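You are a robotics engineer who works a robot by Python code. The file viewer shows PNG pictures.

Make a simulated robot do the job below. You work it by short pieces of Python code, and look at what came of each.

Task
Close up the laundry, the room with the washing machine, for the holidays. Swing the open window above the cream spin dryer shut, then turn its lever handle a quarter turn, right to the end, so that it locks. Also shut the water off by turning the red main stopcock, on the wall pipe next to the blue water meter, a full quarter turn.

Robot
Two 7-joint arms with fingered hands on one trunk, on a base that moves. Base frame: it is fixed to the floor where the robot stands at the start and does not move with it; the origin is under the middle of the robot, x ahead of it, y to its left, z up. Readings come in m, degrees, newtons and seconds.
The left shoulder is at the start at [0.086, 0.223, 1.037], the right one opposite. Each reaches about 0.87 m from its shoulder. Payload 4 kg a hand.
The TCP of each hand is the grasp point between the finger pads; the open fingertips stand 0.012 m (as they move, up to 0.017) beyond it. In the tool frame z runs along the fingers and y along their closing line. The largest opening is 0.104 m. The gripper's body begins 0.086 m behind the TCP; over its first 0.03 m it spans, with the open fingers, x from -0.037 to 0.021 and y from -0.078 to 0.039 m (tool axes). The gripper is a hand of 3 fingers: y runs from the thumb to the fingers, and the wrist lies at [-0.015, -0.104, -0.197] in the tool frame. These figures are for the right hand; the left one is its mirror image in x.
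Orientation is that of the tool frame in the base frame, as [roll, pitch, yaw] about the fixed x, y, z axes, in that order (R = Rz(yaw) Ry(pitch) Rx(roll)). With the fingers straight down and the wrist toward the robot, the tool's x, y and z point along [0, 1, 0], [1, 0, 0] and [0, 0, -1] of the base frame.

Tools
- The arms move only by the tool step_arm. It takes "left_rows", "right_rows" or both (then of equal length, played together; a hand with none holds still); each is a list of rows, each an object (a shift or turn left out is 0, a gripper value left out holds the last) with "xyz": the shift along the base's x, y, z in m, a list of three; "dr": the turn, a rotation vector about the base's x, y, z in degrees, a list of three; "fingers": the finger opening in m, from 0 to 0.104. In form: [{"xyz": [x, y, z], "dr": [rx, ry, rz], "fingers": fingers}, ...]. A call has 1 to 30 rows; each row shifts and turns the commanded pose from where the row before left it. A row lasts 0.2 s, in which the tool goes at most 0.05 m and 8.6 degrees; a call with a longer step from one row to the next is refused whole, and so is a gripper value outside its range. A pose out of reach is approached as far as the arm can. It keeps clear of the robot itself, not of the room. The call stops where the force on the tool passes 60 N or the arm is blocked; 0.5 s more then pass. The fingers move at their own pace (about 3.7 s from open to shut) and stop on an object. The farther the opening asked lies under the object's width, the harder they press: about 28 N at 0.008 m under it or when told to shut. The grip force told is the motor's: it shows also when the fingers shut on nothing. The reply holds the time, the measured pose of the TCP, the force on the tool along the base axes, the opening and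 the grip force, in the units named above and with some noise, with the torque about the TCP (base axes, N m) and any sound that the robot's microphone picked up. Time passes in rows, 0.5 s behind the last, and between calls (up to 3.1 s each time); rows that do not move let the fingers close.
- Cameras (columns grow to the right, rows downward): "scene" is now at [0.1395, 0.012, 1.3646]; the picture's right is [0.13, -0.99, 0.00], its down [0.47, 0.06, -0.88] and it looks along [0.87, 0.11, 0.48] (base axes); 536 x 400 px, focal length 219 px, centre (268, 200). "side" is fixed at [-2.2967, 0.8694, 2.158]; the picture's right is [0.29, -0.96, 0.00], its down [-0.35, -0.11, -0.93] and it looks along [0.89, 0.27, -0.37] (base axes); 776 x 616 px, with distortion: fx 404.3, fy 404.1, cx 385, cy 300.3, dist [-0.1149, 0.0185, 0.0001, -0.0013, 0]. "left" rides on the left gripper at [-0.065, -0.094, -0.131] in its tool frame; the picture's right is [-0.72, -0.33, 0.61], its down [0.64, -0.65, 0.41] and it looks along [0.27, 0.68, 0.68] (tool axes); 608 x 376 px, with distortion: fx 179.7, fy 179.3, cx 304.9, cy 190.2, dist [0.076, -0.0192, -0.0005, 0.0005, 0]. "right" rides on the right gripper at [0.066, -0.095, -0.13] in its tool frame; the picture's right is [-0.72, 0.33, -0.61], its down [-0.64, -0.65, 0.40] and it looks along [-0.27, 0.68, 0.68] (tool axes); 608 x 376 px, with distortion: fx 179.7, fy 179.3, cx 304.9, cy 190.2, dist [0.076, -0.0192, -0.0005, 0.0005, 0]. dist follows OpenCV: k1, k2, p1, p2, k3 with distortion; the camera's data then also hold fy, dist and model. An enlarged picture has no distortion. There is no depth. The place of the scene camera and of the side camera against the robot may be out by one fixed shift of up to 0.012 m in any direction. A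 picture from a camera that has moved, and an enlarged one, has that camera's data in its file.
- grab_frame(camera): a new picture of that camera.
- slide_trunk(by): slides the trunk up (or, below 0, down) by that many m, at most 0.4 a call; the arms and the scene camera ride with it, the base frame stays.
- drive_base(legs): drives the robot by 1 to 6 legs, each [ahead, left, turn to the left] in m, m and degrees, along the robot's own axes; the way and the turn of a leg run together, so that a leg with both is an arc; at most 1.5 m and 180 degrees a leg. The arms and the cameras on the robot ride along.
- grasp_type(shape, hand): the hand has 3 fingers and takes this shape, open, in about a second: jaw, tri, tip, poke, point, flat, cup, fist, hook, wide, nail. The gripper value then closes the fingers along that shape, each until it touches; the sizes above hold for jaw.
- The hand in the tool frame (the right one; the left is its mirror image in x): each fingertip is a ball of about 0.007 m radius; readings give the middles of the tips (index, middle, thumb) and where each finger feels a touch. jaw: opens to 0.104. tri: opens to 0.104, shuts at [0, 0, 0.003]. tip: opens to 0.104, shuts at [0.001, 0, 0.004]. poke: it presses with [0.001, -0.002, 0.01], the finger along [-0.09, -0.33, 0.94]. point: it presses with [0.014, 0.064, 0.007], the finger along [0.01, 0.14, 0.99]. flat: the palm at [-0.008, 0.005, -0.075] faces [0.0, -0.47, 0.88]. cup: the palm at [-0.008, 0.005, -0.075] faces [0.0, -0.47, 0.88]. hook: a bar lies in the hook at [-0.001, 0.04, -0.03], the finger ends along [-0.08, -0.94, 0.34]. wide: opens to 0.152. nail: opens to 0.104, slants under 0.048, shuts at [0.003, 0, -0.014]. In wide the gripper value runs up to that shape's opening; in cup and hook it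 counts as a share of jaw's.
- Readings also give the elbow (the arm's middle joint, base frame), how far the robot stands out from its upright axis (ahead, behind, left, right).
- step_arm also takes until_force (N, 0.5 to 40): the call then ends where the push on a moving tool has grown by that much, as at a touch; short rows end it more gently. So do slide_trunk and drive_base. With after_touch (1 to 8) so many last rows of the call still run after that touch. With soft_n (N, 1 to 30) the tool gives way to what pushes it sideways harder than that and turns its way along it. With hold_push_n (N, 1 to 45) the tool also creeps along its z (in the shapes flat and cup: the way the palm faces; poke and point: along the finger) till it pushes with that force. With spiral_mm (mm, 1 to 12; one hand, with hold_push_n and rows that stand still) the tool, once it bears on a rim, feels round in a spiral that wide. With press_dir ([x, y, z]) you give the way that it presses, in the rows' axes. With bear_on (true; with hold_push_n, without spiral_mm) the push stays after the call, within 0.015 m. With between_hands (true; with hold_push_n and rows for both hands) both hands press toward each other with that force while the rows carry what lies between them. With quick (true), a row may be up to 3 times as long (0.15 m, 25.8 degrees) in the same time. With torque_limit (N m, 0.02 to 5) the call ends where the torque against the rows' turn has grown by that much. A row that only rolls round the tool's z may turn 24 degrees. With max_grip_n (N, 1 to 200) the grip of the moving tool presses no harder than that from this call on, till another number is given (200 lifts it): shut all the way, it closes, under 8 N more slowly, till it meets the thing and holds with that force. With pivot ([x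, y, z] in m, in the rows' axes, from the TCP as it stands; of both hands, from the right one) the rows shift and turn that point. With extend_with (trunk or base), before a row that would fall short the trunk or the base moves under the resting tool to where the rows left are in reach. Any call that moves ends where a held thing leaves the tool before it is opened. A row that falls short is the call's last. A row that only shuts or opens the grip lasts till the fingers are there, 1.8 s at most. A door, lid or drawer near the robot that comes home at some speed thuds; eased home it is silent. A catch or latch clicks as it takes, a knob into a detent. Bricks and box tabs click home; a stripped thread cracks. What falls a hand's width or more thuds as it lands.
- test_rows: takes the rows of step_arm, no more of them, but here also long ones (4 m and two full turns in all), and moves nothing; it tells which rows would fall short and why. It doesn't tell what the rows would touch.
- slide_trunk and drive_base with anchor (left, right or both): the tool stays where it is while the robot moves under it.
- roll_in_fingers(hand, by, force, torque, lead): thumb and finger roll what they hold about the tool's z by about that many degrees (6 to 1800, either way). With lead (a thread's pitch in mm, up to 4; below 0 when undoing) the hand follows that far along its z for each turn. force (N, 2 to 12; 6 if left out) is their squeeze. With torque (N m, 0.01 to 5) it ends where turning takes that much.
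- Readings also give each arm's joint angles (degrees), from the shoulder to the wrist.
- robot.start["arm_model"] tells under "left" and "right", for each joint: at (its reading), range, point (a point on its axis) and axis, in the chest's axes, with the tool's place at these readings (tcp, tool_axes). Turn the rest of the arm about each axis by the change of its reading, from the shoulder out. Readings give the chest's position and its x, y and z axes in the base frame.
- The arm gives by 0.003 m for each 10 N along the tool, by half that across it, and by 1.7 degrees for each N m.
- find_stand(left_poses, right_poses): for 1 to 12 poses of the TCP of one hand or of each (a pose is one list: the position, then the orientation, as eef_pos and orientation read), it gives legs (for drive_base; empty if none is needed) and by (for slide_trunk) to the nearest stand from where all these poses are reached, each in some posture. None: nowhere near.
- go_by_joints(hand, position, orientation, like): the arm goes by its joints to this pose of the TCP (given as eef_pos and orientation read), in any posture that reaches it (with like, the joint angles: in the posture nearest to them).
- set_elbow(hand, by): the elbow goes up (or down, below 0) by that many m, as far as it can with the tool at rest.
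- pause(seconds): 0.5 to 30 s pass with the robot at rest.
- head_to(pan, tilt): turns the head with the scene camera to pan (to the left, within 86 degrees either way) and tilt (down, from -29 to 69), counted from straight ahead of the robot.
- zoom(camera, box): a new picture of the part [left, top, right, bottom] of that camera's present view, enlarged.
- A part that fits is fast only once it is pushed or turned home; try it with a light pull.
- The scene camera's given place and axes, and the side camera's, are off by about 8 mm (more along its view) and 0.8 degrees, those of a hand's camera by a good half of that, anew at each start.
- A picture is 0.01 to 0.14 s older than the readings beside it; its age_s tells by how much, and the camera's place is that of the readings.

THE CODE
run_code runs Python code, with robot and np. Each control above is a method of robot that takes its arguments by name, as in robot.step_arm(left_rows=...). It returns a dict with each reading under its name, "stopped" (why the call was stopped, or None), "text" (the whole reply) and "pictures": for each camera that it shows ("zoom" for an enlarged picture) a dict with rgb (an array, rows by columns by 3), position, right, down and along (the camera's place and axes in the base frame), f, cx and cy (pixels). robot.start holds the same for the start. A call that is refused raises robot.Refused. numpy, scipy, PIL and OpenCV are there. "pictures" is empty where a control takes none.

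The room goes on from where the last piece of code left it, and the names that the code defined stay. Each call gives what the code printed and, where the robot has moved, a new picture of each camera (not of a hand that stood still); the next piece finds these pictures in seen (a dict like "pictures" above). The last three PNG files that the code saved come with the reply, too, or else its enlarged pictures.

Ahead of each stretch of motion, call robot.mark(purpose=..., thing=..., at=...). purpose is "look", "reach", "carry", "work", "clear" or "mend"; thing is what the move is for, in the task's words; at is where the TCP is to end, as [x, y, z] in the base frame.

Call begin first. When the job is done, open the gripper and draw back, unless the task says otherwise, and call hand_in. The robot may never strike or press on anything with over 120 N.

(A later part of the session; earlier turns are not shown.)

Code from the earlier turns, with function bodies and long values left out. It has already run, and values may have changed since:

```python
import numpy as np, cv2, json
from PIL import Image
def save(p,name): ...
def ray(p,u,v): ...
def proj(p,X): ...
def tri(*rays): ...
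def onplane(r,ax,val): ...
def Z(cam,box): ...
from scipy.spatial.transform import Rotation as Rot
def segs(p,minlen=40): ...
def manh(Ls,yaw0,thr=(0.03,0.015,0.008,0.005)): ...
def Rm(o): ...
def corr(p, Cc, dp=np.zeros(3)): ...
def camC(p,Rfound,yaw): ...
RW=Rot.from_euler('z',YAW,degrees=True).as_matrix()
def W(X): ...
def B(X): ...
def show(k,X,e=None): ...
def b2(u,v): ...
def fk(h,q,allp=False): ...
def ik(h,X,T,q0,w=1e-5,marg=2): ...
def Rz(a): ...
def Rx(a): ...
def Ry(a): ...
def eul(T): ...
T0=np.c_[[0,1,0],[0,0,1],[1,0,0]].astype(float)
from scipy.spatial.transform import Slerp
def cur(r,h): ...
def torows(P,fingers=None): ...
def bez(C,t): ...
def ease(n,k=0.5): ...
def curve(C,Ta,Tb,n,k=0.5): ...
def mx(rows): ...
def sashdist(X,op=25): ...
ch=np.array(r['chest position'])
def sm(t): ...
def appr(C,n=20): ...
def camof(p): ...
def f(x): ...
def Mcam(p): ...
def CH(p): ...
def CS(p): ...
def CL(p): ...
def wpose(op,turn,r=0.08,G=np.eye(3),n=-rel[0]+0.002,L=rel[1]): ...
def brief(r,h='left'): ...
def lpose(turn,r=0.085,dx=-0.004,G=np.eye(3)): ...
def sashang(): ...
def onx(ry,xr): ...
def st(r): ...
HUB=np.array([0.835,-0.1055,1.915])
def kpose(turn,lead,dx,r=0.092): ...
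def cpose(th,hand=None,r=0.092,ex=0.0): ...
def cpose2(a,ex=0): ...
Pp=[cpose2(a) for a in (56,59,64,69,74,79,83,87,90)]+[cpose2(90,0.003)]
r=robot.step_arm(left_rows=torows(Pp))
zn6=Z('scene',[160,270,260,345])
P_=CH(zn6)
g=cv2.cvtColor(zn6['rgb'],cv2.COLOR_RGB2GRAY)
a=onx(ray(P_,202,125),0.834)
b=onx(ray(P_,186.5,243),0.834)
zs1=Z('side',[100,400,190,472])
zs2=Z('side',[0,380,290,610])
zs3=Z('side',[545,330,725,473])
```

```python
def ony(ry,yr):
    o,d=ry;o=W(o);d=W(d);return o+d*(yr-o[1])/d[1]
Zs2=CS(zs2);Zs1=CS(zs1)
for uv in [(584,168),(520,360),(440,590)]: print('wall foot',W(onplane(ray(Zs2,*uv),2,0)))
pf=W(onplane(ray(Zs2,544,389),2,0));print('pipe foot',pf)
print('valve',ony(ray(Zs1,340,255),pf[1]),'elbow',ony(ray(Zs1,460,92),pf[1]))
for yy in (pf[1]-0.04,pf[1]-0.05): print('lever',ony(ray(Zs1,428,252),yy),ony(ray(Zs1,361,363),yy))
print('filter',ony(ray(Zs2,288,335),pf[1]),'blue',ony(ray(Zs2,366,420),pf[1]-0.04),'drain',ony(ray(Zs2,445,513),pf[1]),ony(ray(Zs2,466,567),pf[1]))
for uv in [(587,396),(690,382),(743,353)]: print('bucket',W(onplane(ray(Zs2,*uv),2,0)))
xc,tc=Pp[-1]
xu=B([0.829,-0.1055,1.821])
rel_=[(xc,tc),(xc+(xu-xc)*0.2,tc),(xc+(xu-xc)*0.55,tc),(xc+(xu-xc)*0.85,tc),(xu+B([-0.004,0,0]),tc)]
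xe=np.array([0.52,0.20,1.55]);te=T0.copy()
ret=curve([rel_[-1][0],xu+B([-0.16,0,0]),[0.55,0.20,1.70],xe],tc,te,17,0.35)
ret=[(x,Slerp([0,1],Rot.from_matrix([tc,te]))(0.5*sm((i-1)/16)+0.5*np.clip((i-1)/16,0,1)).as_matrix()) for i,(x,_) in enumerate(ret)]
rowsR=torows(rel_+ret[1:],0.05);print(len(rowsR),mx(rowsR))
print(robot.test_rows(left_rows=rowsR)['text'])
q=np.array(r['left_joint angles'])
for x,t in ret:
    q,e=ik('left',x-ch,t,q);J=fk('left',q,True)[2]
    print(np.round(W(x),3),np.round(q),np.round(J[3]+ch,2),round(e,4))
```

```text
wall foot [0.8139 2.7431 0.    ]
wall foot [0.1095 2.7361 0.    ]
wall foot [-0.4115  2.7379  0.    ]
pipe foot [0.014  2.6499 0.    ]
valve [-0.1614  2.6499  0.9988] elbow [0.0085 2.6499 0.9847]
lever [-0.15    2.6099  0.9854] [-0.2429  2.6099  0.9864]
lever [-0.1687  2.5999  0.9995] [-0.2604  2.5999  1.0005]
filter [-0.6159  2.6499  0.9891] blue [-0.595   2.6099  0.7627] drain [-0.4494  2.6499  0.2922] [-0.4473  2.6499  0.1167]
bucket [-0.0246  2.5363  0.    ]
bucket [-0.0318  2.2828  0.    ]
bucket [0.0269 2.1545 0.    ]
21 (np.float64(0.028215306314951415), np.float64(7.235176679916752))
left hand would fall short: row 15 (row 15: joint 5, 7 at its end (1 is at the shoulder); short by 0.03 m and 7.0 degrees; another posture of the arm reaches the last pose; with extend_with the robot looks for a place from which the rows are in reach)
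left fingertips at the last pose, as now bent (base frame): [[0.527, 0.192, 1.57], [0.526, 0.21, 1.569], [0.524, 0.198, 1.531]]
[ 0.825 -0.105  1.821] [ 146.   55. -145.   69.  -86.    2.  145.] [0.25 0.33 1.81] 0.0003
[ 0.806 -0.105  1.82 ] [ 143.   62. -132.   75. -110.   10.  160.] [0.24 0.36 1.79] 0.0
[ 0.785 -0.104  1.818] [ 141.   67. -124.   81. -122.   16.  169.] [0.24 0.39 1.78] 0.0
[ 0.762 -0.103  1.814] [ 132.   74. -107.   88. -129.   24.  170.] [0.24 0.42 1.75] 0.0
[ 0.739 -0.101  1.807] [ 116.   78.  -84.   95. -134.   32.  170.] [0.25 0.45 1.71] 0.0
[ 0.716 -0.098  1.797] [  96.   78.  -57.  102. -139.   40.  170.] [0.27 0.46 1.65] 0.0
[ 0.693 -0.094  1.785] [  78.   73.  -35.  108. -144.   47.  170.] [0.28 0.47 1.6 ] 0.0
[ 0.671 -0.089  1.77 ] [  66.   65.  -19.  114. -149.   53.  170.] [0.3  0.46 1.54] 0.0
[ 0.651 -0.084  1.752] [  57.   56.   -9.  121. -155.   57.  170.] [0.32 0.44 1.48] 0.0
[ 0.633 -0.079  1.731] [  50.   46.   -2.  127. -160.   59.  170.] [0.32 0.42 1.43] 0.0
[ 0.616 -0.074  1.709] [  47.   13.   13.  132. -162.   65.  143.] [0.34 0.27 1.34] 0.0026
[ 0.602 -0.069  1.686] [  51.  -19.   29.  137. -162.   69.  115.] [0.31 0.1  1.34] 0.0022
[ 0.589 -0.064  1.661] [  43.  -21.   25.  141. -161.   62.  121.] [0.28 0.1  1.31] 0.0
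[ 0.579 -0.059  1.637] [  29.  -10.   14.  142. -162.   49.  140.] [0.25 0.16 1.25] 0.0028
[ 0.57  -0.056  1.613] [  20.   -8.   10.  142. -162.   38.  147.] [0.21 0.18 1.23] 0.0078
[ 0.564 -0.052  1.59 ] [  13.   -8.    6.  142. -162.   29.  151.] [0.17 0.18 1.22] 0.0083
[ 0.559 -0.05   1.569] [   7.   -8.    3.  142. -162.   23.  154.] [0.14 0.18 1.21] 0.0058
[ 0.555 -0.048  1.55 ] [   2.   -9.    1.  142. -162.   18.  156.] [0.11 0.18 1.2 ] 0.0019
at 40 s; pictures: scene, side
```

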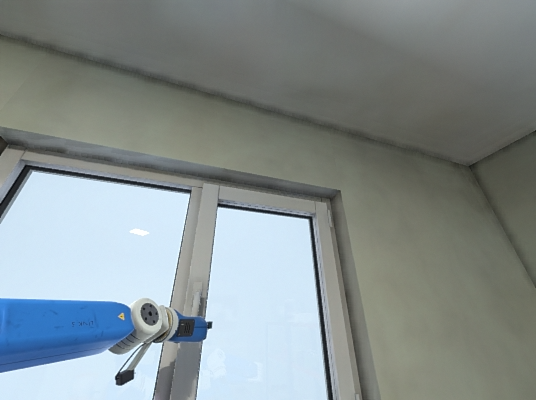

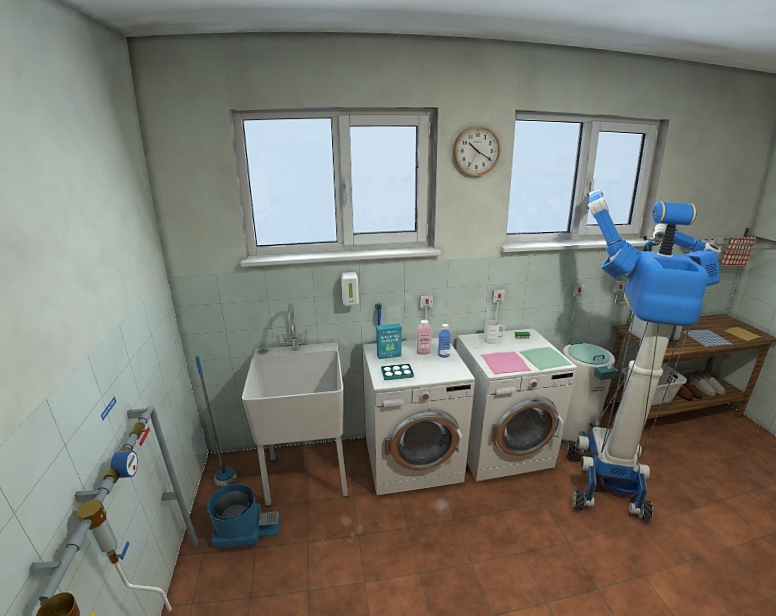

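```python
def fkq(q):
    x,t=fk('left',q);u,_,vt=np.linalg.svd(t);return x+ch,u@vt
for xe in ([0.60,0.12,1.52],[0.62,0.15,1.52],[0.60,0.15,1.45]):
    for q0 in ([30,50,-20,120,60,-50,0],[30,30,-40,120,20,-50,30]):
        q,e=ik('left',np.array(xe)-ch,T0,np.array(q0,float));print(xe,np.round(q),round(e,4),np.round(fk('left',q,True)[2][3],2))
def retreat(xe,te,p2,lead,n=18):
    ret=curve([rel_[-1][0],xu+B([-0.16,0,0]),p2,xe],tc,te,n,0.35)
    out=[]
    for i,(x,_) in enumerate(ret):
        s=np.clip((i-0.5)/(n-0.5),0,1);s=0.5*s+0.5*sm(s)
        T=Slerp([0,1],Rot.from_matrix([tc,te]))(s).as_matrix()
        out.append((x,Rot.from_rotvec(np.array(lead)*np.sin(np.pi*i/n),degrees=True).as_matrix()@T))
    return out
for xe,p2,lead in [([0.62,0.15,1.52],[0.60,0.17,1.70],[0,0,0]),([0.62,0.15,1.52],[0.60,0.17,1.70],[-4,10,0]),([0.62,0.15,1.52],[0.60,0.17,1.70],[-6,14,6])]:
    ret=retreat(np.array(xe),T0,p2,lead)
    rowsR=torows(rel_+ret[1:],0.05);print(len(rowsR),mx(rowsR))
    print(robot.test_rows(left_rows=rowsR)['text'])
    q=np.array(r['left_joint angles']);Qs=[]
    for x,t in ret:
        q,e=ik('left',x-ch,t,q,w=5e-5);Qs.append(np.round(q))
    print(np.array(Qs)[::2])
```

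```text
[0.6, 0.12, 1.52] [  9. -17.  -5. 123.  16.  -6. -35.] 0.0 [ 0.14  0.12 -0.3 ]
[0.6, 0.12, 1.52] [ 24.  32. -32. 124. -69. -48.  81.] 0.0 [ 0.23  0.37 -0.24]
[0.62, 0.15, 1.52] [ 13. -12.   0. 121.  18.  -6. -31.] 0.0 [ 0.16  0.15 -0.3 ]
[0.62, 0.15, 1.52] [ 23.  33. -26. 121. -68. -43.  85.] 0.0 [ 0.22  0.38 -0.24]
[0.6, 0.15, 1.45] [  3.  -5.  -7. 118.  29.   7. -38.] 0.0 [ 0.11  0.19 -0.32]
[0.6, 0.15, 1.45] [ 25.  46. -45. 120. -77. -61. 102.] 0.0 [ 0.22  0.43 -0.2 ]
22 (np.float64(0.02674365249247929), np.float64(6.6281716939775235))
left hand would fall short: row 14, 15, 16 (row 14: joint 5, 7 at its end (1 is at the shoulder); short by 0.013 m and 4.0 degrees; another posture of the arm reaches the last pose; with extend_with the robot looks for a place from which the rows are in reach)
left fingertips at the last pose, as now bent (base frame): [[0.626, 0.143, 1.539], [0.625, 0.161, 1.538], [0.624, 0.149, 1.5]]
[[ 146.   55. -145.   68.  -41.    2.  100.]
 [ 136.   69. -116.   81. -121.   18.  164.]
 [ 115.   77.  -82.   93. -134.   31.  170.]
 [  81.   71.  -38.  104. -145.   45.  170.]
 [  62.   55.  -14.  114. -157.   53.  170.]
 [  51.   14.   11.  122. -162.   59.  140.]
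 [  47.  -21.   24.  128. -162.   54.  115.]
 [  32.  -21.   14.  129. -159.   38.  125.]
 [  20.  -20.    8.  126. -151.   22.  126.]
 [  13.  -15.    2.  121. -143.    8.  129.]]
22 (np.float64(0.02674365249247929), np.float64(6.6285689854969165))
left hand would fall short: row 15, 16, 17, 18, 19, 20 (row 15: joint 5, 7 at its end (1 is at the shoulder); short by 0.018 m and 5.0 degrees; another posture of the arm reaches the last pose; with extend_with the robot looks for a place from which the rows are in reach)
left fingertips at the last pose, as now bent (base frame): [[0.626, 0.143, 1.539], [0.625, 0.161, 1.538], [0.624, 0.149, 1.5]]
[[ 146.   55. -145.   68.  -41.    2.  100.]
 [ 147.   63. -136.   78. -104.   10.  162.]
 [ 133.   75. -106.   89. -118.   26.  170.]
 [  91.   73.  -46.  100. -132.   48.  170.]
 [  67.   54.  -14.  111. -147.   63.  170.]
 [  56.   35.   -1.  121. -162.   67.  170.]
 [  49.  -14.   25.  128. -162.   63.  127.]
 [  35.  -21.   17.  130. -162.   45.  130.]
 [  21.  -21.    8.  127. -161.   26.  137.]
 [  13.  -14.    1.  121. -153.    7.  139.]]
22 (np.float64(0.02674365249247929), np.float64(6.6267718662931685))
left hand would fall short: row 14, 15, 16, 17, 18, 19, 20, 21 (row 14: joint 5, 7 at its end (1 is at the shoulder); short by 0.013 m and 4.0 degrees; another posture of the arm reaches the last pose; with extend_with the robot looks for a place from which the rows are in reach)
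left fingertips at the last pose, as now bent (base frame): [[0.626, 0.143, 1.539], [0.625, 0.161, 1.538], [0.624, 0.149, 1.5]]
[[ 146.   55. -145.   68.  -41.    2.  100.]
 [ 150.   59. -141.   77. -100.   10.  163.]
 [ 133.   73. -104.   87. -116.   32.  170.]
 [  91.   68.  -42.   98. -134.   59.  170.]
 [  71.   48.  -13.  109. -153.   74.  170.]
 [  60.   34.   -2.  119. -162.   76.  170.]
 [  47.   25.    5.  126. -162.   66.  170.]
 [  35.  -21.   18.  130. -162.   45.  130.]
 [  21.  -21.    8.  127. -162.   26.  137.]
 [  13.  -13.    1.  121. -154.    7.  140.]]
at 40 s; pictures: scene, side
```

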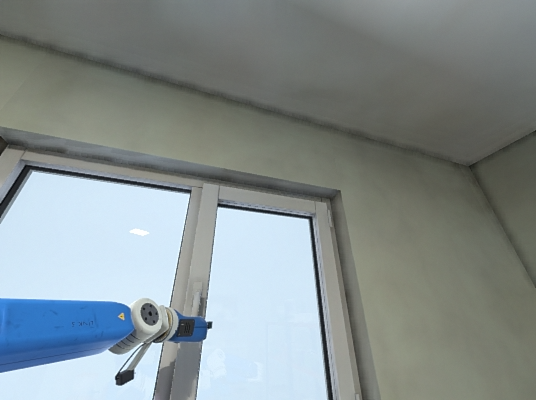

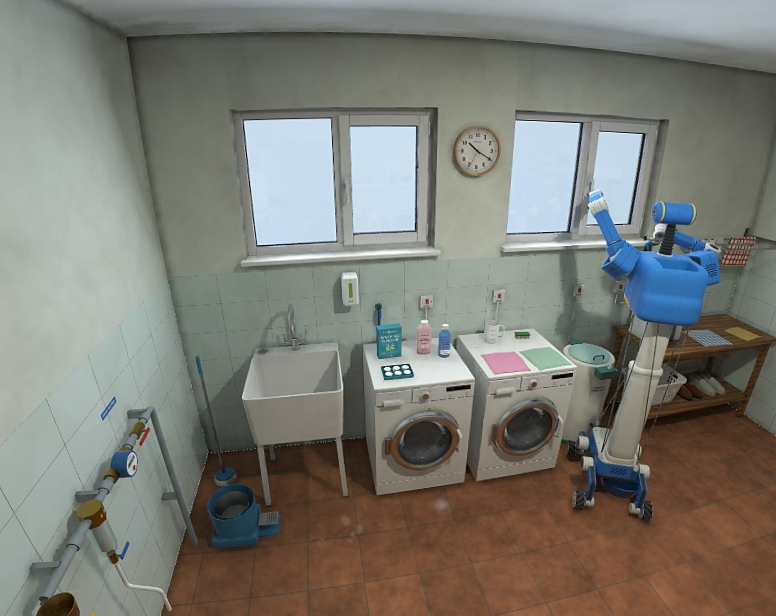

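```python
rng=np.random.default_rng(0)
def sweep(h,hub,q0,sgn,yaw=0):
    q=q0.copy();out=[]
    for a in range(0,101,20):
        q,e=ik(h,np.array(hub)+Rz(yaw)@Rx(sgn*a)@np.array([0,0.075,0]),Rz(yaw)@Rx(sgn*a)@T0,q,w=3e-5);out.append(np.r_[np.round(q),round(e,3)])
    return np.array(out)
for hub in ([0.68,0.15,-0.15],[0.70,0.2,-0.22],[0.68,0.1,-0.1]):
    for q0 in ([25,20,-20,90,-90,-40,90],[25,20,-20,90,90,40,-90]):
        q,e=ik('left',np.array(hub)+[0,0.075,0],T0,np.array(q0,float),w=3e-5)
        print(hub,np.round(q),np.round(fk('left',q,True)[2][3],2))
        print(sweep('left',hub,q,1)[[2,5]]);print(sweep('left',hub,q,-1)[[2,5]])
for hub in ([0.68,-0.2,-0.15],[0.68,-0.1,-0.1]):
    for q0 in ([25,20,-20,90,-90,40,90],[25,20,-20,90,90,40,-90]):
        q,e=ik('right',np.array(hub)+[0,0.075,0],T0,np.array(q0,float),w=3e-5)
        print('R',hub,np.round(q),np.round(fk('right',q,True)[2][3],2))
        print(sweep('right',hub,q,1)[[2,5]]);print(sweep('right',hub,q,-1)[[2,5]])
```

```text
[0.68, 0.15, -0.15] [  19.   36.  -31.   93. -103.  -46.  133.] [ 0.2   0.39 -0.24]
[[  22.   50.  -29.  102. -105.  -24.  111.    0.]
 [  33.   47.  -23.  112. -135.   32.   98.    0.]]
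[[ 18.  18. -28.  87. -95. -59. 150.   0.]
 [ 20.  -6. -19.  88. -74. -66. 166.   0.]]
[0.68, 0.15, -0.15] [ 19.  36. -31.  93.  77.  46. -47.] [ 0.2   0.39 -0.24]
[[ 22.  50. -29. 102.  75.  23. -69.   0.]
 [ 33.  47. -23. 112.  45. -32. -82.   0.]]
[[ 18.  19. -28.  87.  85.  59. -30.   0.]
 [ 20.  -6. -19.  88. 106.  66. -14.   0.]]
[0.7, 0.2, -0.22] [  23.   39.  -38.   76. -110.  -56.  151.] [ 0.22  0.4  -0.23]
[[  26.   53.  -40.   87. -119.  -38.  131.    0.]
 [  35.   60.  -39.  103. -136.    9.  107.    0.]]
[[ 22.     22.    -32.     70.    -98.    -64.    167.      0.   ]
 [ 17.    -18.      4.     80.    -90.    -43.    170.      0.008]]
[0.7, 0.2, -0.22] [ 23.  39. -38.  76.  70.  56. -29.] [ 0.22  0.4  -0.23]
[[ 26.  53. -40.  87.  61.  38. -49.   0.]
 [ 35.  60. -39. 103.  44.  -9. -73.   0.]]
[[ 22.  23. -32.  70.  82.  64. -13.   0.]
 [ 21.   2. -20.  77. 109.  63.  -1.   0.]]
[0.68, 0.1, -0.1] [ 21.  29. -27. 100. -97. -39. 118.] [ 0.21  0.36 -0.25]
[[ 29.  47. -30. 108. -77. -22.  81.   0.]
 [ 90.  70. -91. 115. -12. -26.  16.   0.]]
[[ 20.  11. -26.  92. -94. -56. 138.   0.]
 [ 24. -15. -18.  87. -78. -69. 160.   0.]]
[0.68, 0.1, -0.1] [ 21.  29. -27. 100.  83.  39. -62.] [ 0.21  0.36 -0.25]
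[[  28.   47.  -30.  108.  103.   22.  -99.    0.]
 [  96.   69.  -99.  115.  162.   27. -154.    0.]]
[[ 20.  11. -26.  92.  86.  56. -42.   0.]
 [ 24. -15. -18.  87. 102.  69. -20.   0.]]
R [0.68, -0.2, -0.15] [ 14. -21.  12.  91. -35.  27.  15.] [ 0.16 -0.11 -0.28]
[[ 16. -21.   1.  96.  48.  26. -35.   0.]
 [ 27. -21.   5. 107. 114.  55. -52.   0.]]
[[ 12.   2.   2.  91. -51.  27.  14.   0.]
 [ 15.  39. -15.  99. -98.  23.  43.   0.]]
R [0.68, -0.2, -0.15] [ 23.  24. -35.  92.  77.  47. -59.] [ 0.22 -0.33 -0.26]
[[ 23.  10. -26.  96.  91.  56. -51.   0.]
 [ 27.  -8.  -5. 107. 121.  67. -45.   0.]]
[[ 24.  40. -41.  92.  66.  34. -70.   0.]
 [ 28.  60. -42. 100.  53.   1. -89.   0.]]
R [0.68, -0.1, -0.1] [  23.    2.  -25.   91. -115.  -35.  111.] [ 0.22 -0.21 -0.28]
[[  26.  -14.  -18.   91. -105.  -47.  122.    0.]
 [  36.  -21.   -7.  100.  -73.  -70.  135.    0.]]
[[  21.   16.  -27.   95. -122.  -14.   97.    0.]
 [  24.   35.  -24.  106. -139.   26.   86.    0.]]
R [0.68, -0.1, -0.1] [ 29.  11. -36.  91.  80.  46. -74.] [ 0.25 -0.26 -0.26]
[[ 31.  -3. -27.  91.  87.  59. -60.   0.]
 [ 36. -21.  -7. 100. 107.  71. -45.   0.]]
[[  27.   26.  -37.   96.   80.   25.  -95.    0.]
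 [  22.   28.  -18.  106.   45.  -31. -106.    0.]]
at 40 s; pictures: none, as the robot has not moved
```

```python
xe=np.array([0.60,0.17,1.44])
def retreat(rollend,bump,p2,n=20):
    ret=curve([rel_[-1][0],xu+B([-0.20,0,0]),p2,xe],tc,T0,n,0.35);out=[]
    for i,(x,_) in enumerate(ret):
        s=i/n;u=np.clip(s/rollend,0,1);u=0.6*u+0.4*sm(u)
        out.append((x,Rz(26*(1-sm((s-0.35)/0.65))+bump*np.sin(np.pi*s**0.7))@Rx(90*(1-u))@T0))
    return out
cands={}
for key in [(0.65,0),(0.75,10),(0.85,15)]:
    ret=retreat(*key,[0.60,0.17,1.66])
    rowsR=torows(rel_+ret[1:],0.05);print(key,len(rowsR),mx(rowsR));cands[key]=(ret,rowsR)
    print(robot.test_rows(left_rows=rowsR)['text'])
    q=np.array(r['left_joint angles']);Qs=[]
    for x,t in ret[1:]:
        q,e=ik('left',x-ch,t,q,w=5e-5);Qs.append(np.r_[np.round(q),np.round(W(x),3)])
    print(np.array(Qs)[1::2])
```

```text
(0.65, 0) 24 (np.float64(0.029795209354312364), np.float64(8.299499317250788))
left hand would fall short: row 10, 11, 12, 13, 14, 15, 16, 17 (row 10: joint 5, 7 at its end (1 is at the shoulder); short by 0.021 m and 8.0 degrees; another posture of the arm reaches the last pose; with extend_with the robot looks for a place from which the rows are in reach)
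left fingertips at the last pose, as now bent (base frame): [[0.607, 0.162, 1.46], [0.606, 0.18, 1.459], [0.604, 0.168, 1.421]]
[[ 150.      62.    -141.      84.      13.     -14.      49.       0.784
    -0.106    1.818]
 [ 147.      70.    -132.      98.       7.     -32.      58.       0.741
    -0.106    1.808]
 [ 143.      73.    -126.     110.       0.     -52.      71.       0.702
    -0.106    1.788]
 [ 137.      72.    -122.     118.      -5.     -73.      85.       0.67
    -0.107    1.756]
 [ 128.      69.    -119.     124.     -10.     -91.      99.       0.646
    -0.108    1.713]
 [ 120.      65.    -117.     127.     -16.    -104.     112.       0.63
    -0.109    1.661]
 [ 112.      63.    -119.     129.     -24.    -109.     121.       0.62
    -0.109    1.604]
 [ 106.      61.    -124.     128.     -33.    -111.     127.       0.616
    -0.11     1.544]
 [  98.      58.    -126.     124.     -41.    -113.     131.       0.614
    -0.11     1.488]
 [  89.      56.    -124.     120.     -48.    -113.     132.       0.614
    -0.11     1.44 ]]
(0.75, 10) 24 (np.float64(0.029795209354312364), np.float64(7.295950264001064))
left hand would fall short: row 9, 10, 11, 12, 13, 14, 15, 16, 17, 18 (row 9: joint 5, 7 at its end (1 is at the shoulder); short by 0.006 m and 2.0 degrees; another posture of the arm reaches the last pose; with extend_with the robot looks for a place from which the rows are in reach)
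left fingertips at the last pose, as now bent (base frame): [[0.607, 0.162, 1.46], [0.606, 0.18, 1.459], [0.604, 0.168, 1.421]]
[[ 150.      59.    -141.      83.      30.     -20.      33.       0.784
    -0.106    1.818]
 [ 149.      65.    -133.      97.      20.     -39.      45.       0.741
    -0.106    1.808]
 [ 146.      67.    -128.     108.      12.     -58.      60.       0.702
    -0.106    1.788]
 [ 141.      66.    -125.     116.       6.     -77.      74.       0.67
    -0.107    1.756]
 [ 134.      64.    -122.     123.      -2.     -93.      89.       0.646
    -0.108    1.713]
 [ 125.      62.    -121.     126.     -10.    -105.     103.       0.63
    -0.109    1.661]
 [ 113.      60.    -119.     128.     -20.    -113.     115.       0.62
    -0.109    1.604]
 [ 100.      61.    -116.     127.     -34.    -113.     120.       0.616
    -0.11     1.544]
 [  94.      59.    -121.     124.     -42.    -112.     126.       0.614
    -0.11     1.488]
 [  89.      56.    -124.     120.     -48.    -113.     131.       0.614
    -0.11     1.44 ]]
(0.85, 15) 24 (np.float64(0.029795209354312364), np.float64(7.033210774609756))
left hand would fall short: row 10, 11, 12, 13, 14, 15, 16, 17, 18, 19 (row 10: joint 5, 7 at its end (1 is at the shoulder); short by 0.023 m and 7.0 degrees; another posture of the arm reaches the last pose; with extend_with the robot looks for a place from which the rows are in reach)
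left fingertips at the last pose, as now bent (base frame): [[0.607, 0.162, 1.46], [0.606, 0.18, 1.459], [0.604, 0.168, 1.421]]
[[ 150.      57.    -141.      83.      36.     -23.      28.       0.784
    -0.106    1.818]
 [ 151.      61.    -136.      95.      27.     -41.      41.       0.741
    -0.106    1.808]
 [ 150.      62.    -132.     106.      20.     -59.      54.       0.702
    -0.106    1.788]
 [ 146.      62.    -129.     115.      13.     -76.      68.       0.67
    -0.107    1.756]
 [ 139.      61.    -127.     122.       5.     -91.      83.       0.646
    -0.108    1.713]
 [ 130.      60.    -126.     127.      -5.    -103.      98.       0.63
    -0.109    1.661]
 [ 120.      58.    -127.     128.     -15.    -112.     112.       0.62
    -0.109    1.604]
 [ 101.      60.    -117.     127.     -32.    -113.     116.       0.616
    -0.11     1.544]
 [  93.      59.    -119.     124.     -42.    -112.     125.       0.614
    -0.11     1.488]
 [  88.      56.    -122.     120.     -49.    -112.     131.       0.614
    -0.11     1.44 ]]
at 40 s; pictures: scene, side
```

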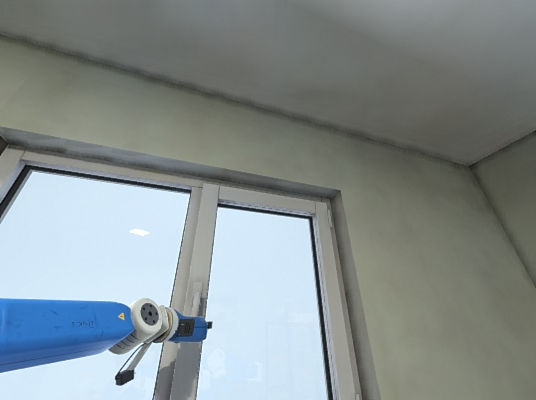

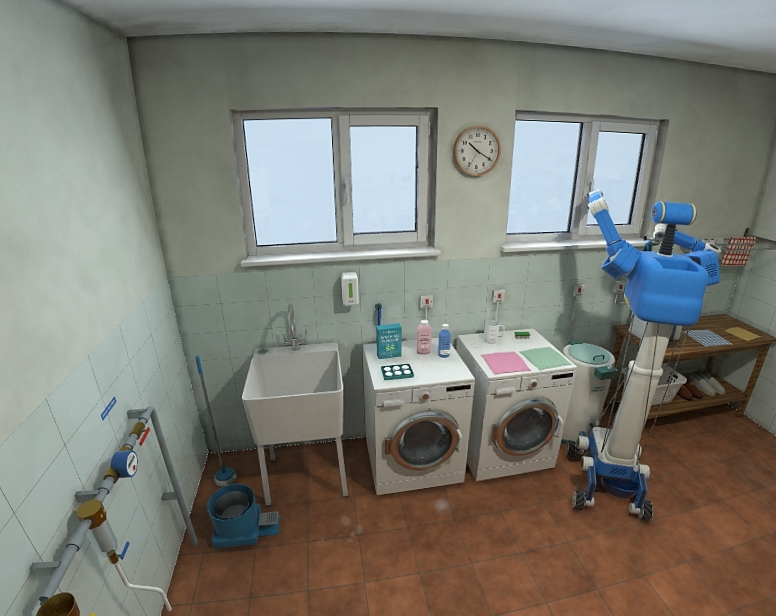

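```python
import itertools,time
def retreat2(y0,rollend,bump,xe,p2=[0.60,0.17,1.66],n=20):
    head=[(x,Rz(y0*k)@t) for (x,t),k in zip(rel_,[0,0.05,0.25,0.6,1.0])]
    ret=curve([rel_[-1][0],xu+B([-0.20,0,0]),p2,xe],tc,T0,n,0.35);out=[]
    for i,(x,_) in enumerate(ret):
        s=i/n;u=np.clip(s/rollend,0,1);u=0.6*u+0.4*sm(u)
        out.append((x,Rz((26+y0)*(1-sm((s-0.35)/0.65))+bump*np.sin(np.pi*s**0.7))@Rx(90*(1-u))@T0))
    return head+out[1:]
t_=time.time()
for key in itertools.product((0,7,14),(0.65,0.8,1.0),(-15,0,12)):
    Pq=retreat2(*key,xe);rows=torows(Pq,0.05)
    print(key,np.round(mx(rows),3),robot.test_rows(left_rows=rows)['text'].split('\n')[0][:130])
print(time.time()-t_)
```

```text
(0, 0.65, -15) [0.03  8.306] left hand would fall short: row 12, 14, 15, 16, 17 (row 12: joint 5, 7 at its end (1 is at the shoulder); short by 0.024 m and 8.0
(0, 0.65, 0) [0.03  8.299] left hand would fall short: row 10, 11, 12, 13, 14, 15, 16, 17 (row 10: joint 5, 7 at its end (1 is at the shoulder); short by 0.0
(0, 0.65, 12) [0.03  8.304] left hand would fall short: row 9, 10, 11, 12, 13, 14, 15, 16, 17 (row 9: joint 5, 7 at its end (1 is at the shoulder); short by 0
(0, 0.8, -15) [0.03  6.793] left hand would fall short: row 13 (row 13: joint 5, 7 at its end (1 is at the shoulder); short by 0.018 m and 5.0 degrees; anothe
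(0, 0.8, 0) [0.03  6.882] left hand would fall short: row 11, 12, 13, 14, 15, 16, 17, 18 (row 11: joint 5, 7 at its end (1 is at the shoulder); short by 0.0
(0, 0.8, 12) [0.03  7.091] left hand would fall short: row 10, 11, 12, 13, 14, 15, 16, 17, 18, 19 (row 10: joint 5, 7 at its end (1 is at the shoulder); shor
(0, 1.0, -15) [0.03  6.374] every row is in reach
(0, 1.0, 0) [0.03 5.99] left hand would fall short: row 12, 13, 14, 15, 16, 17, 18, 19 (row 12: joint 5, 7 at its end (1 is at the shoulder); short by 0.0
(0, 1.0, 12) [0.03  6.516] left hand would fall short: row 10, 11, 12, 13, 14, 15, 16, 17, 18, 19, 20, 22 (row 10: joint 5, 7 at its end (1 is at the shoulde
(7, 0.65, -15) [0.03  8.306] left hand would fall short: row 11, 12, 13, 14, 15 (row 11: joint 5, 7 at its end (1 is at the shoulder); short by 0.023 m and 9.0
(7, 0.65, 0) [0.03  8.299] left hand would fall short: row 9, 10, 11, 12, 13, 14, 15, 16, 17 (row 9: joint 5, 7 at its end (1 is at the shoulder); short by 0
(7, 0.65, 12) [0.03  8.304] left hand would fall short: row 8, 9, 10, 11, 12, 13, 14, 15, 16, 17 (row 8: joint 5, 7 at its end (1 is at the shoulder); short b
(7, 0.8, -15) [0.03  6.857] left hand would fall short: row 12, 13, 14, 15 (row 12: joint 5, 7 at its end (1 is at the shoulder); short by 0.022 m and 7.0 deg
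(7, 0.8, 0) [0.03  7.077] left hand would fall short: row 10, 11, 12, 13, 14, 15, 16, 17, 18, 20 (row 10: joint 5, 7 at its end (1 is at the shoulder); shor
(7, 0.8, 12) [0.03  7.444] left hand would fall short: row 9, 10, 11, 12, 13, 14, 15, 16, 17, 18, 19 (row 9: joint 5, 7 at its end (1 is at the shoulder); sh
(7, 1.0, -15) [0.03  6.374] left hand would fall short: row 13, 14 (row 13: joint 5, 7 at its end (1 is at the shoulder); short by 0.013 m and 3.0 degrees; an
(7, 1.0, 0) [0.03  6.411] left hand would fall short: row 11, 12, 13, 14, 15, 16, 17, 18, 19, 21 (row 11: joint 5, 7 at its end (1 is at the shoulder); shor
(7, 1.0, 12) [0.03  7.034] left hand would fall short: row 10, 11, 12, 13, 14, 15, 16, 17, 18, 19, 21, 24 (row 10: joint 5, 7 at its end (1 is at the shoulde
(14, 0.65, -15) [0.03  8.306] left hand would fall short: row 10, 11, 12, 13, 14, 15, 16 (row 10: joint 5, 7 at its end (1 is at the shoulder); short by 0.021 m
(14, 0.65, 0) [0.03  8.299] left hand would fall short: row 8, 9, 10, 11, 12, 13, 14, 15, 16, 17 (row 8: joint 5, 7 at its end (1 is at the shoulder); short b
(14, 0.65, 12) [0.03  8.304] left hand would fall short: row 8, 9, 10, 11, 12, 13, 14, 15, 16, 17 (row 8: joint 5, 7 at its end (1 is at the shoulder); short b
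(14, 0.8, -15) [0.03  7.002] left hand would fall short: row 11, 12, 13, 14, 15, 16, 17 (row 11: joint 5, 7 at its end (1 is at the shoulder); short by 0.022 m
(14, 0.8, 0) [0.03  7.387] left hand would fall short: row 9, 10, 11, 12, 13, 14, 15, 16, 17, 18, 20 (row 9: joint 5, 7 at its end (1 is at the shoulder); sh
(14, 0.8, 12) [0.03  7.884] left hand would fall short: row 9, 10, 11, 12, 13, 14, 15, 16, 17, 18, 19 (row 9: joint 5, 7 at its end (1 is at the shoulder); sh
(14, 1.0, -15) [0.03  6.374] left hand would fall short: row 12, 13, 14, 15, 16, 17, 18 (row 12: joint 5, 7 at its end (1 is at the shoulder); short by 0.018 m
(14, 1.0, 0) [0.03  6.896] left hand would fall short: row 10, 11, 12, 13, 14, 15, 16, 17, 18, 19, 21 (row 10: joint 5, 7 at its end (1 is at the shoulder); 
(14, 1.0, 12) [0.03  7.615] left hand would fall short: row 9, 10, 11, 12, 13, 14, 15, 16, 17, 18, 19, 21 (row 9: joint 5, 7 at its end (1 is at the shoulder)
11.561132431030273
at 40 s; pictures: scene, side
```

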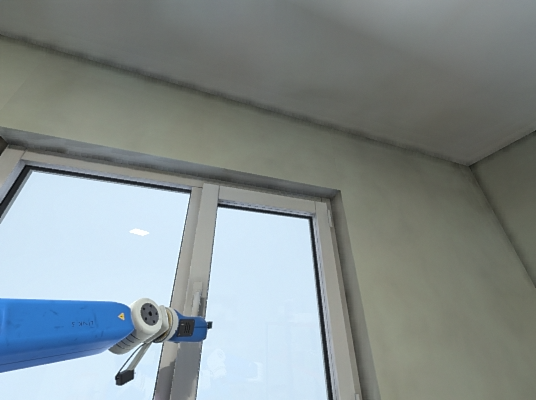

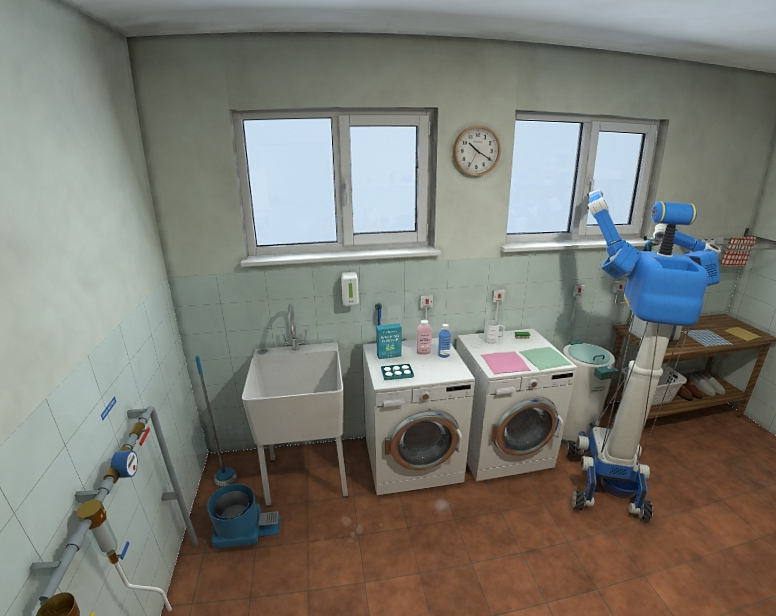

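```python
hubc=np.array([0.68,0.10,-0.08])+ch
for key in [(0,1.0,-15),(0,1.0,-22),(0,1.0,-30),(-5,1.0,-20)]:
    Pq=retreat2(*key,xe)
    print(key,np.round(mx(torows(Pq)),3),robot.test_rows(left_rows=torows(Pq,0.05))['text'].split('\n')[0][:130])
    for sg in (1,-1):
        ex=[(hubc+Rx(sg*a)@np.array([0,0.075,0]),Rx(sg*a)@T0) for a in (0,25,50,75,95)]
        print('   ',sg,robot.test_rows(left_rows=torows(Pq+ex,0.05))['text'].split('\n')[0][:170])
```

```text
(0, 1.0, -15) [0.03  6.374] every row is in reach
    1 every row is in reach
    -1 every row is in reach
(0, 1.0, -22) [0.03  8.792] every row is in reach
    1 every row is in reach
    -1 every row is in reach
(0, 1.0, -30) [ 0.03  11.671] every row is in reach
    1 every row is in reach
    -1 every row is in reach
(-5, 1.0, -20) [0.03  8.088] every row is in reach
    1 every row is in reach
    -1 every row is in reach
at 40 s; pictures: scene, side
```

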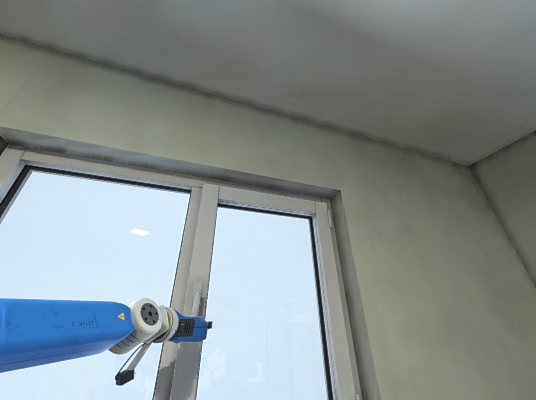

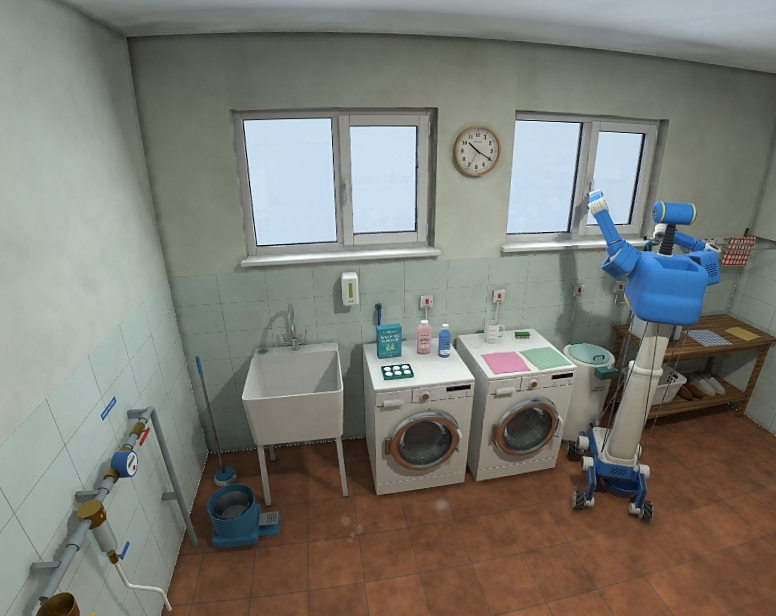

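```python
Pp=retreat2(0,1.0,-19,xe);rows=torows(Pp,0.05);print(mx(rows))
tx=robot.test_rows(left_rows=rows)['text'];print(tx)
if tx.startswith('every'):
    robot.mark(purpose='clear',thing='window lever handle',at=[float(v) for v in xe])
    r=robot.step_arm(left_rows=rows);print(r['text'])
    sashang()
    zn7=Z('scene',[160,265,280,355]);zj7=Z('side',[560,110,700,250])
    save(zn7,'a.png');save(zj7,'b.png')
```

```text
(np.float64(0.029795209354312364), np.float64(7.738822734383649))
every row is in reach
left fingertips at the last pose, as now bent (base frame): [[0.607, 0.162, 1.46], [0.606, 0.18, 1.459], [0.604, 0.168, 1.421]]
time: 46.0
left_eef_pos: [0.6002, 0.1679, 1.4397]
left_orientation: [90.8, -0.1, 90.1]
left_contact_force: [0.5, 0.3, -0.6]
left_moment: [0.0, -0.02, -0.04]
left_finger_gap: 0.0492
left_finger_force: 0.1
left_shape: jaw
left_fingertips: [[-0.0062, 0.0304, 0.0041], [0.0107, 0.032, 0.0041], [0.0001, -0.0339, 0.0024]]
left_joint angles: [2.1, -0.5, -6.4, 118.9, 44.9, 7.8, -49.1]
left_elbow: [0.1092, 0.2168, 1.202]
right_eef_pos: [0.505, -0.0698, 1.4689]
right_orientation: [-179.9, 0.0, 90.0]
right_contact_force: [-0.7, -0.2, 0.5]
right_moment: [0.03, 0.01, 0.01]
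right_finger_gap: 0.1039
right_finger_force: 0.1
right_shape: jaw
right_fingertips: [[0.006, 0.0576, 0.0022], [-0.0105, 0.0596, 0.0045], [0.0005, -0.0584, 0.0027]]
right_joint angles: [82.1, 53.3, -49.3, 122.5, -112.3, 102.3, -101.0]
right_elbow: [0.3637, -0.3906, 1.5681]
left joints allow a turn about the tool's z of: [300.0, -10.0]
trunk travel left (down, up): [-0.935, 0.005]
robot x, y, heading: [0.0021, -0.0008, -0.2]
stands out: [0.616, 0.343, 0.294, 0.46]
chest position: [0.0035, -0.0005, 1.5191]
chest axes: [[1.0, 0.0, -0.0022], [0.0, 1.0, 0.0003], [0.0022, -0.0003, 1.0]]
head pan, tilt: [7.2, -28.6]
[(-0.2, 173), (-0.1, 93), (-0.0, 270), (0.0, 275), (-0.0, 278), (0.0, 444), (-0.0, 444), (-0.0, 485), (0.1, 272)]
[(-0.6, 126), (-0.1, 543), (-0.0, 253), (0.0, 257), (-0.0, 258), (0.0, 260), (0.0, 444), (-0.0, 542), (0.1, 113), (0.1, 117), (0.1, 243), (0.1, 259), (0.2, 114)]
at 46 s; pictures: scene, right, left, side, a.png, b.png
```

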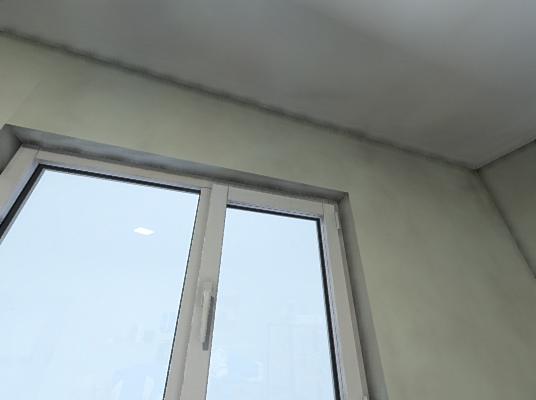

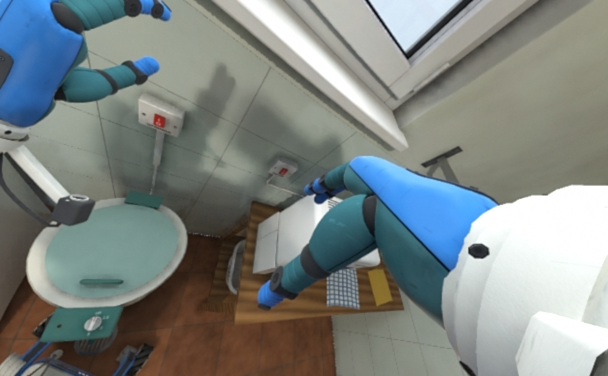

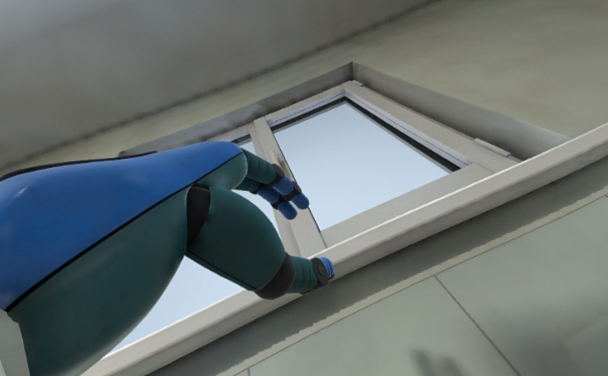

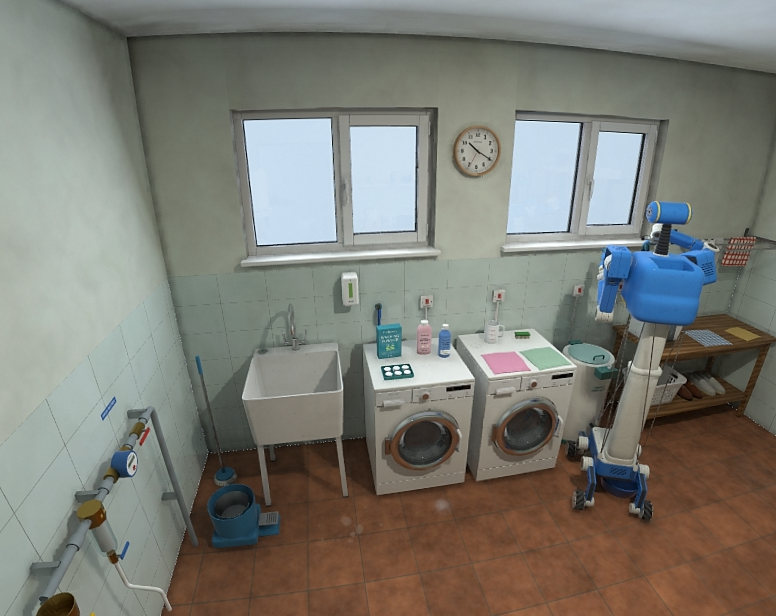

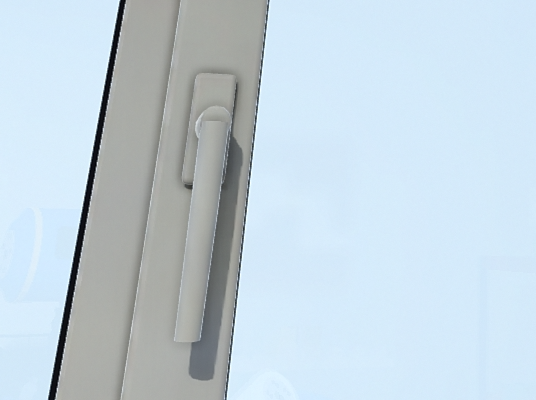

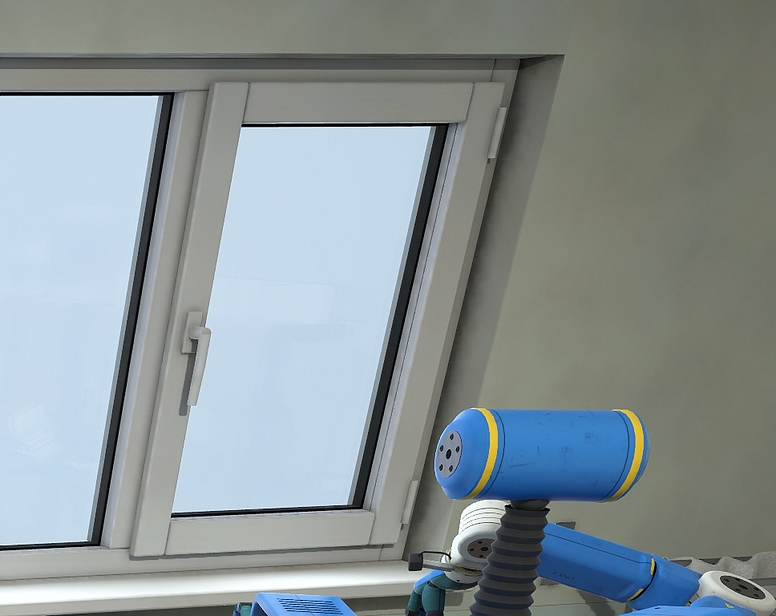

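```python
P_=CH(zn7);a=onx(ray(P_,214,122),0.834);b=onx(ray(P_,187,342),0.834);print(a,b,np.degrees(np.arctan2(a[2]-b[2],a[1]-b[1])))
robot.mark(purpose='look',thing='floor around the base, on the way to the red main stopcock',at=[float(v) for v in xe])
r=robot.head_to(pan=0,tilt=69)
print(r['head pan, tilt'])
pd=robot.grab_frame(camera='scene')['pictures']['scene'];print(pd['position'],proj(pd,[0.02,-0.11,0.08]))
zd1=Z('scene',[160,160,376,321])
```

```text
[ 0.834  -0.1056  1.9161] [ 0.834  -0.1062  1.7946] 89.7436800501917
[0.0, 68.7]
[ 0.1179 -0.0005  1.6834] [284.5005 300.5167]
at 48 s; pictures: scene, side, 223_zoom.png
```

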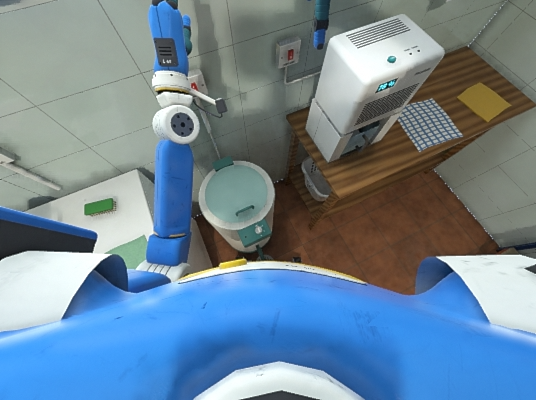

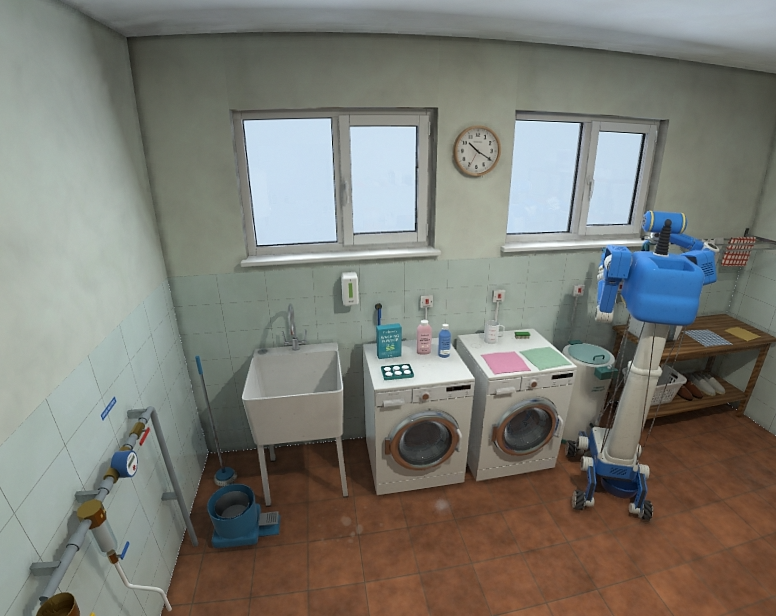

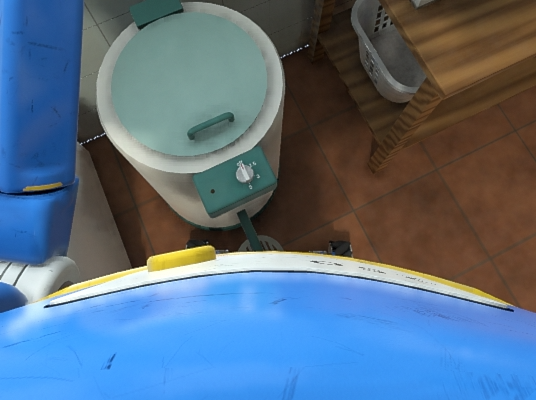

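```python
def gam(p,g=0.6,s=1.5):
    im=cv2.resize(p['rgb'],None,fx=s,fy=s,interpolation=cv2.INTER_CUBIC);return Image.fromarray((255*(im/255.)**g).astype(np.uint8))
zb1=Z('right',[0,276,162,376]);zb2=Z('side',[548,405,648,485]);zb3=Z('scene',[220,215,310,282])
gam(zb1).save('a.png');gam(zb2).save('b.png');gam(zb3).save('c.png')
```

```text
at 48 s; pictures: a.png, b.png, c.png
```

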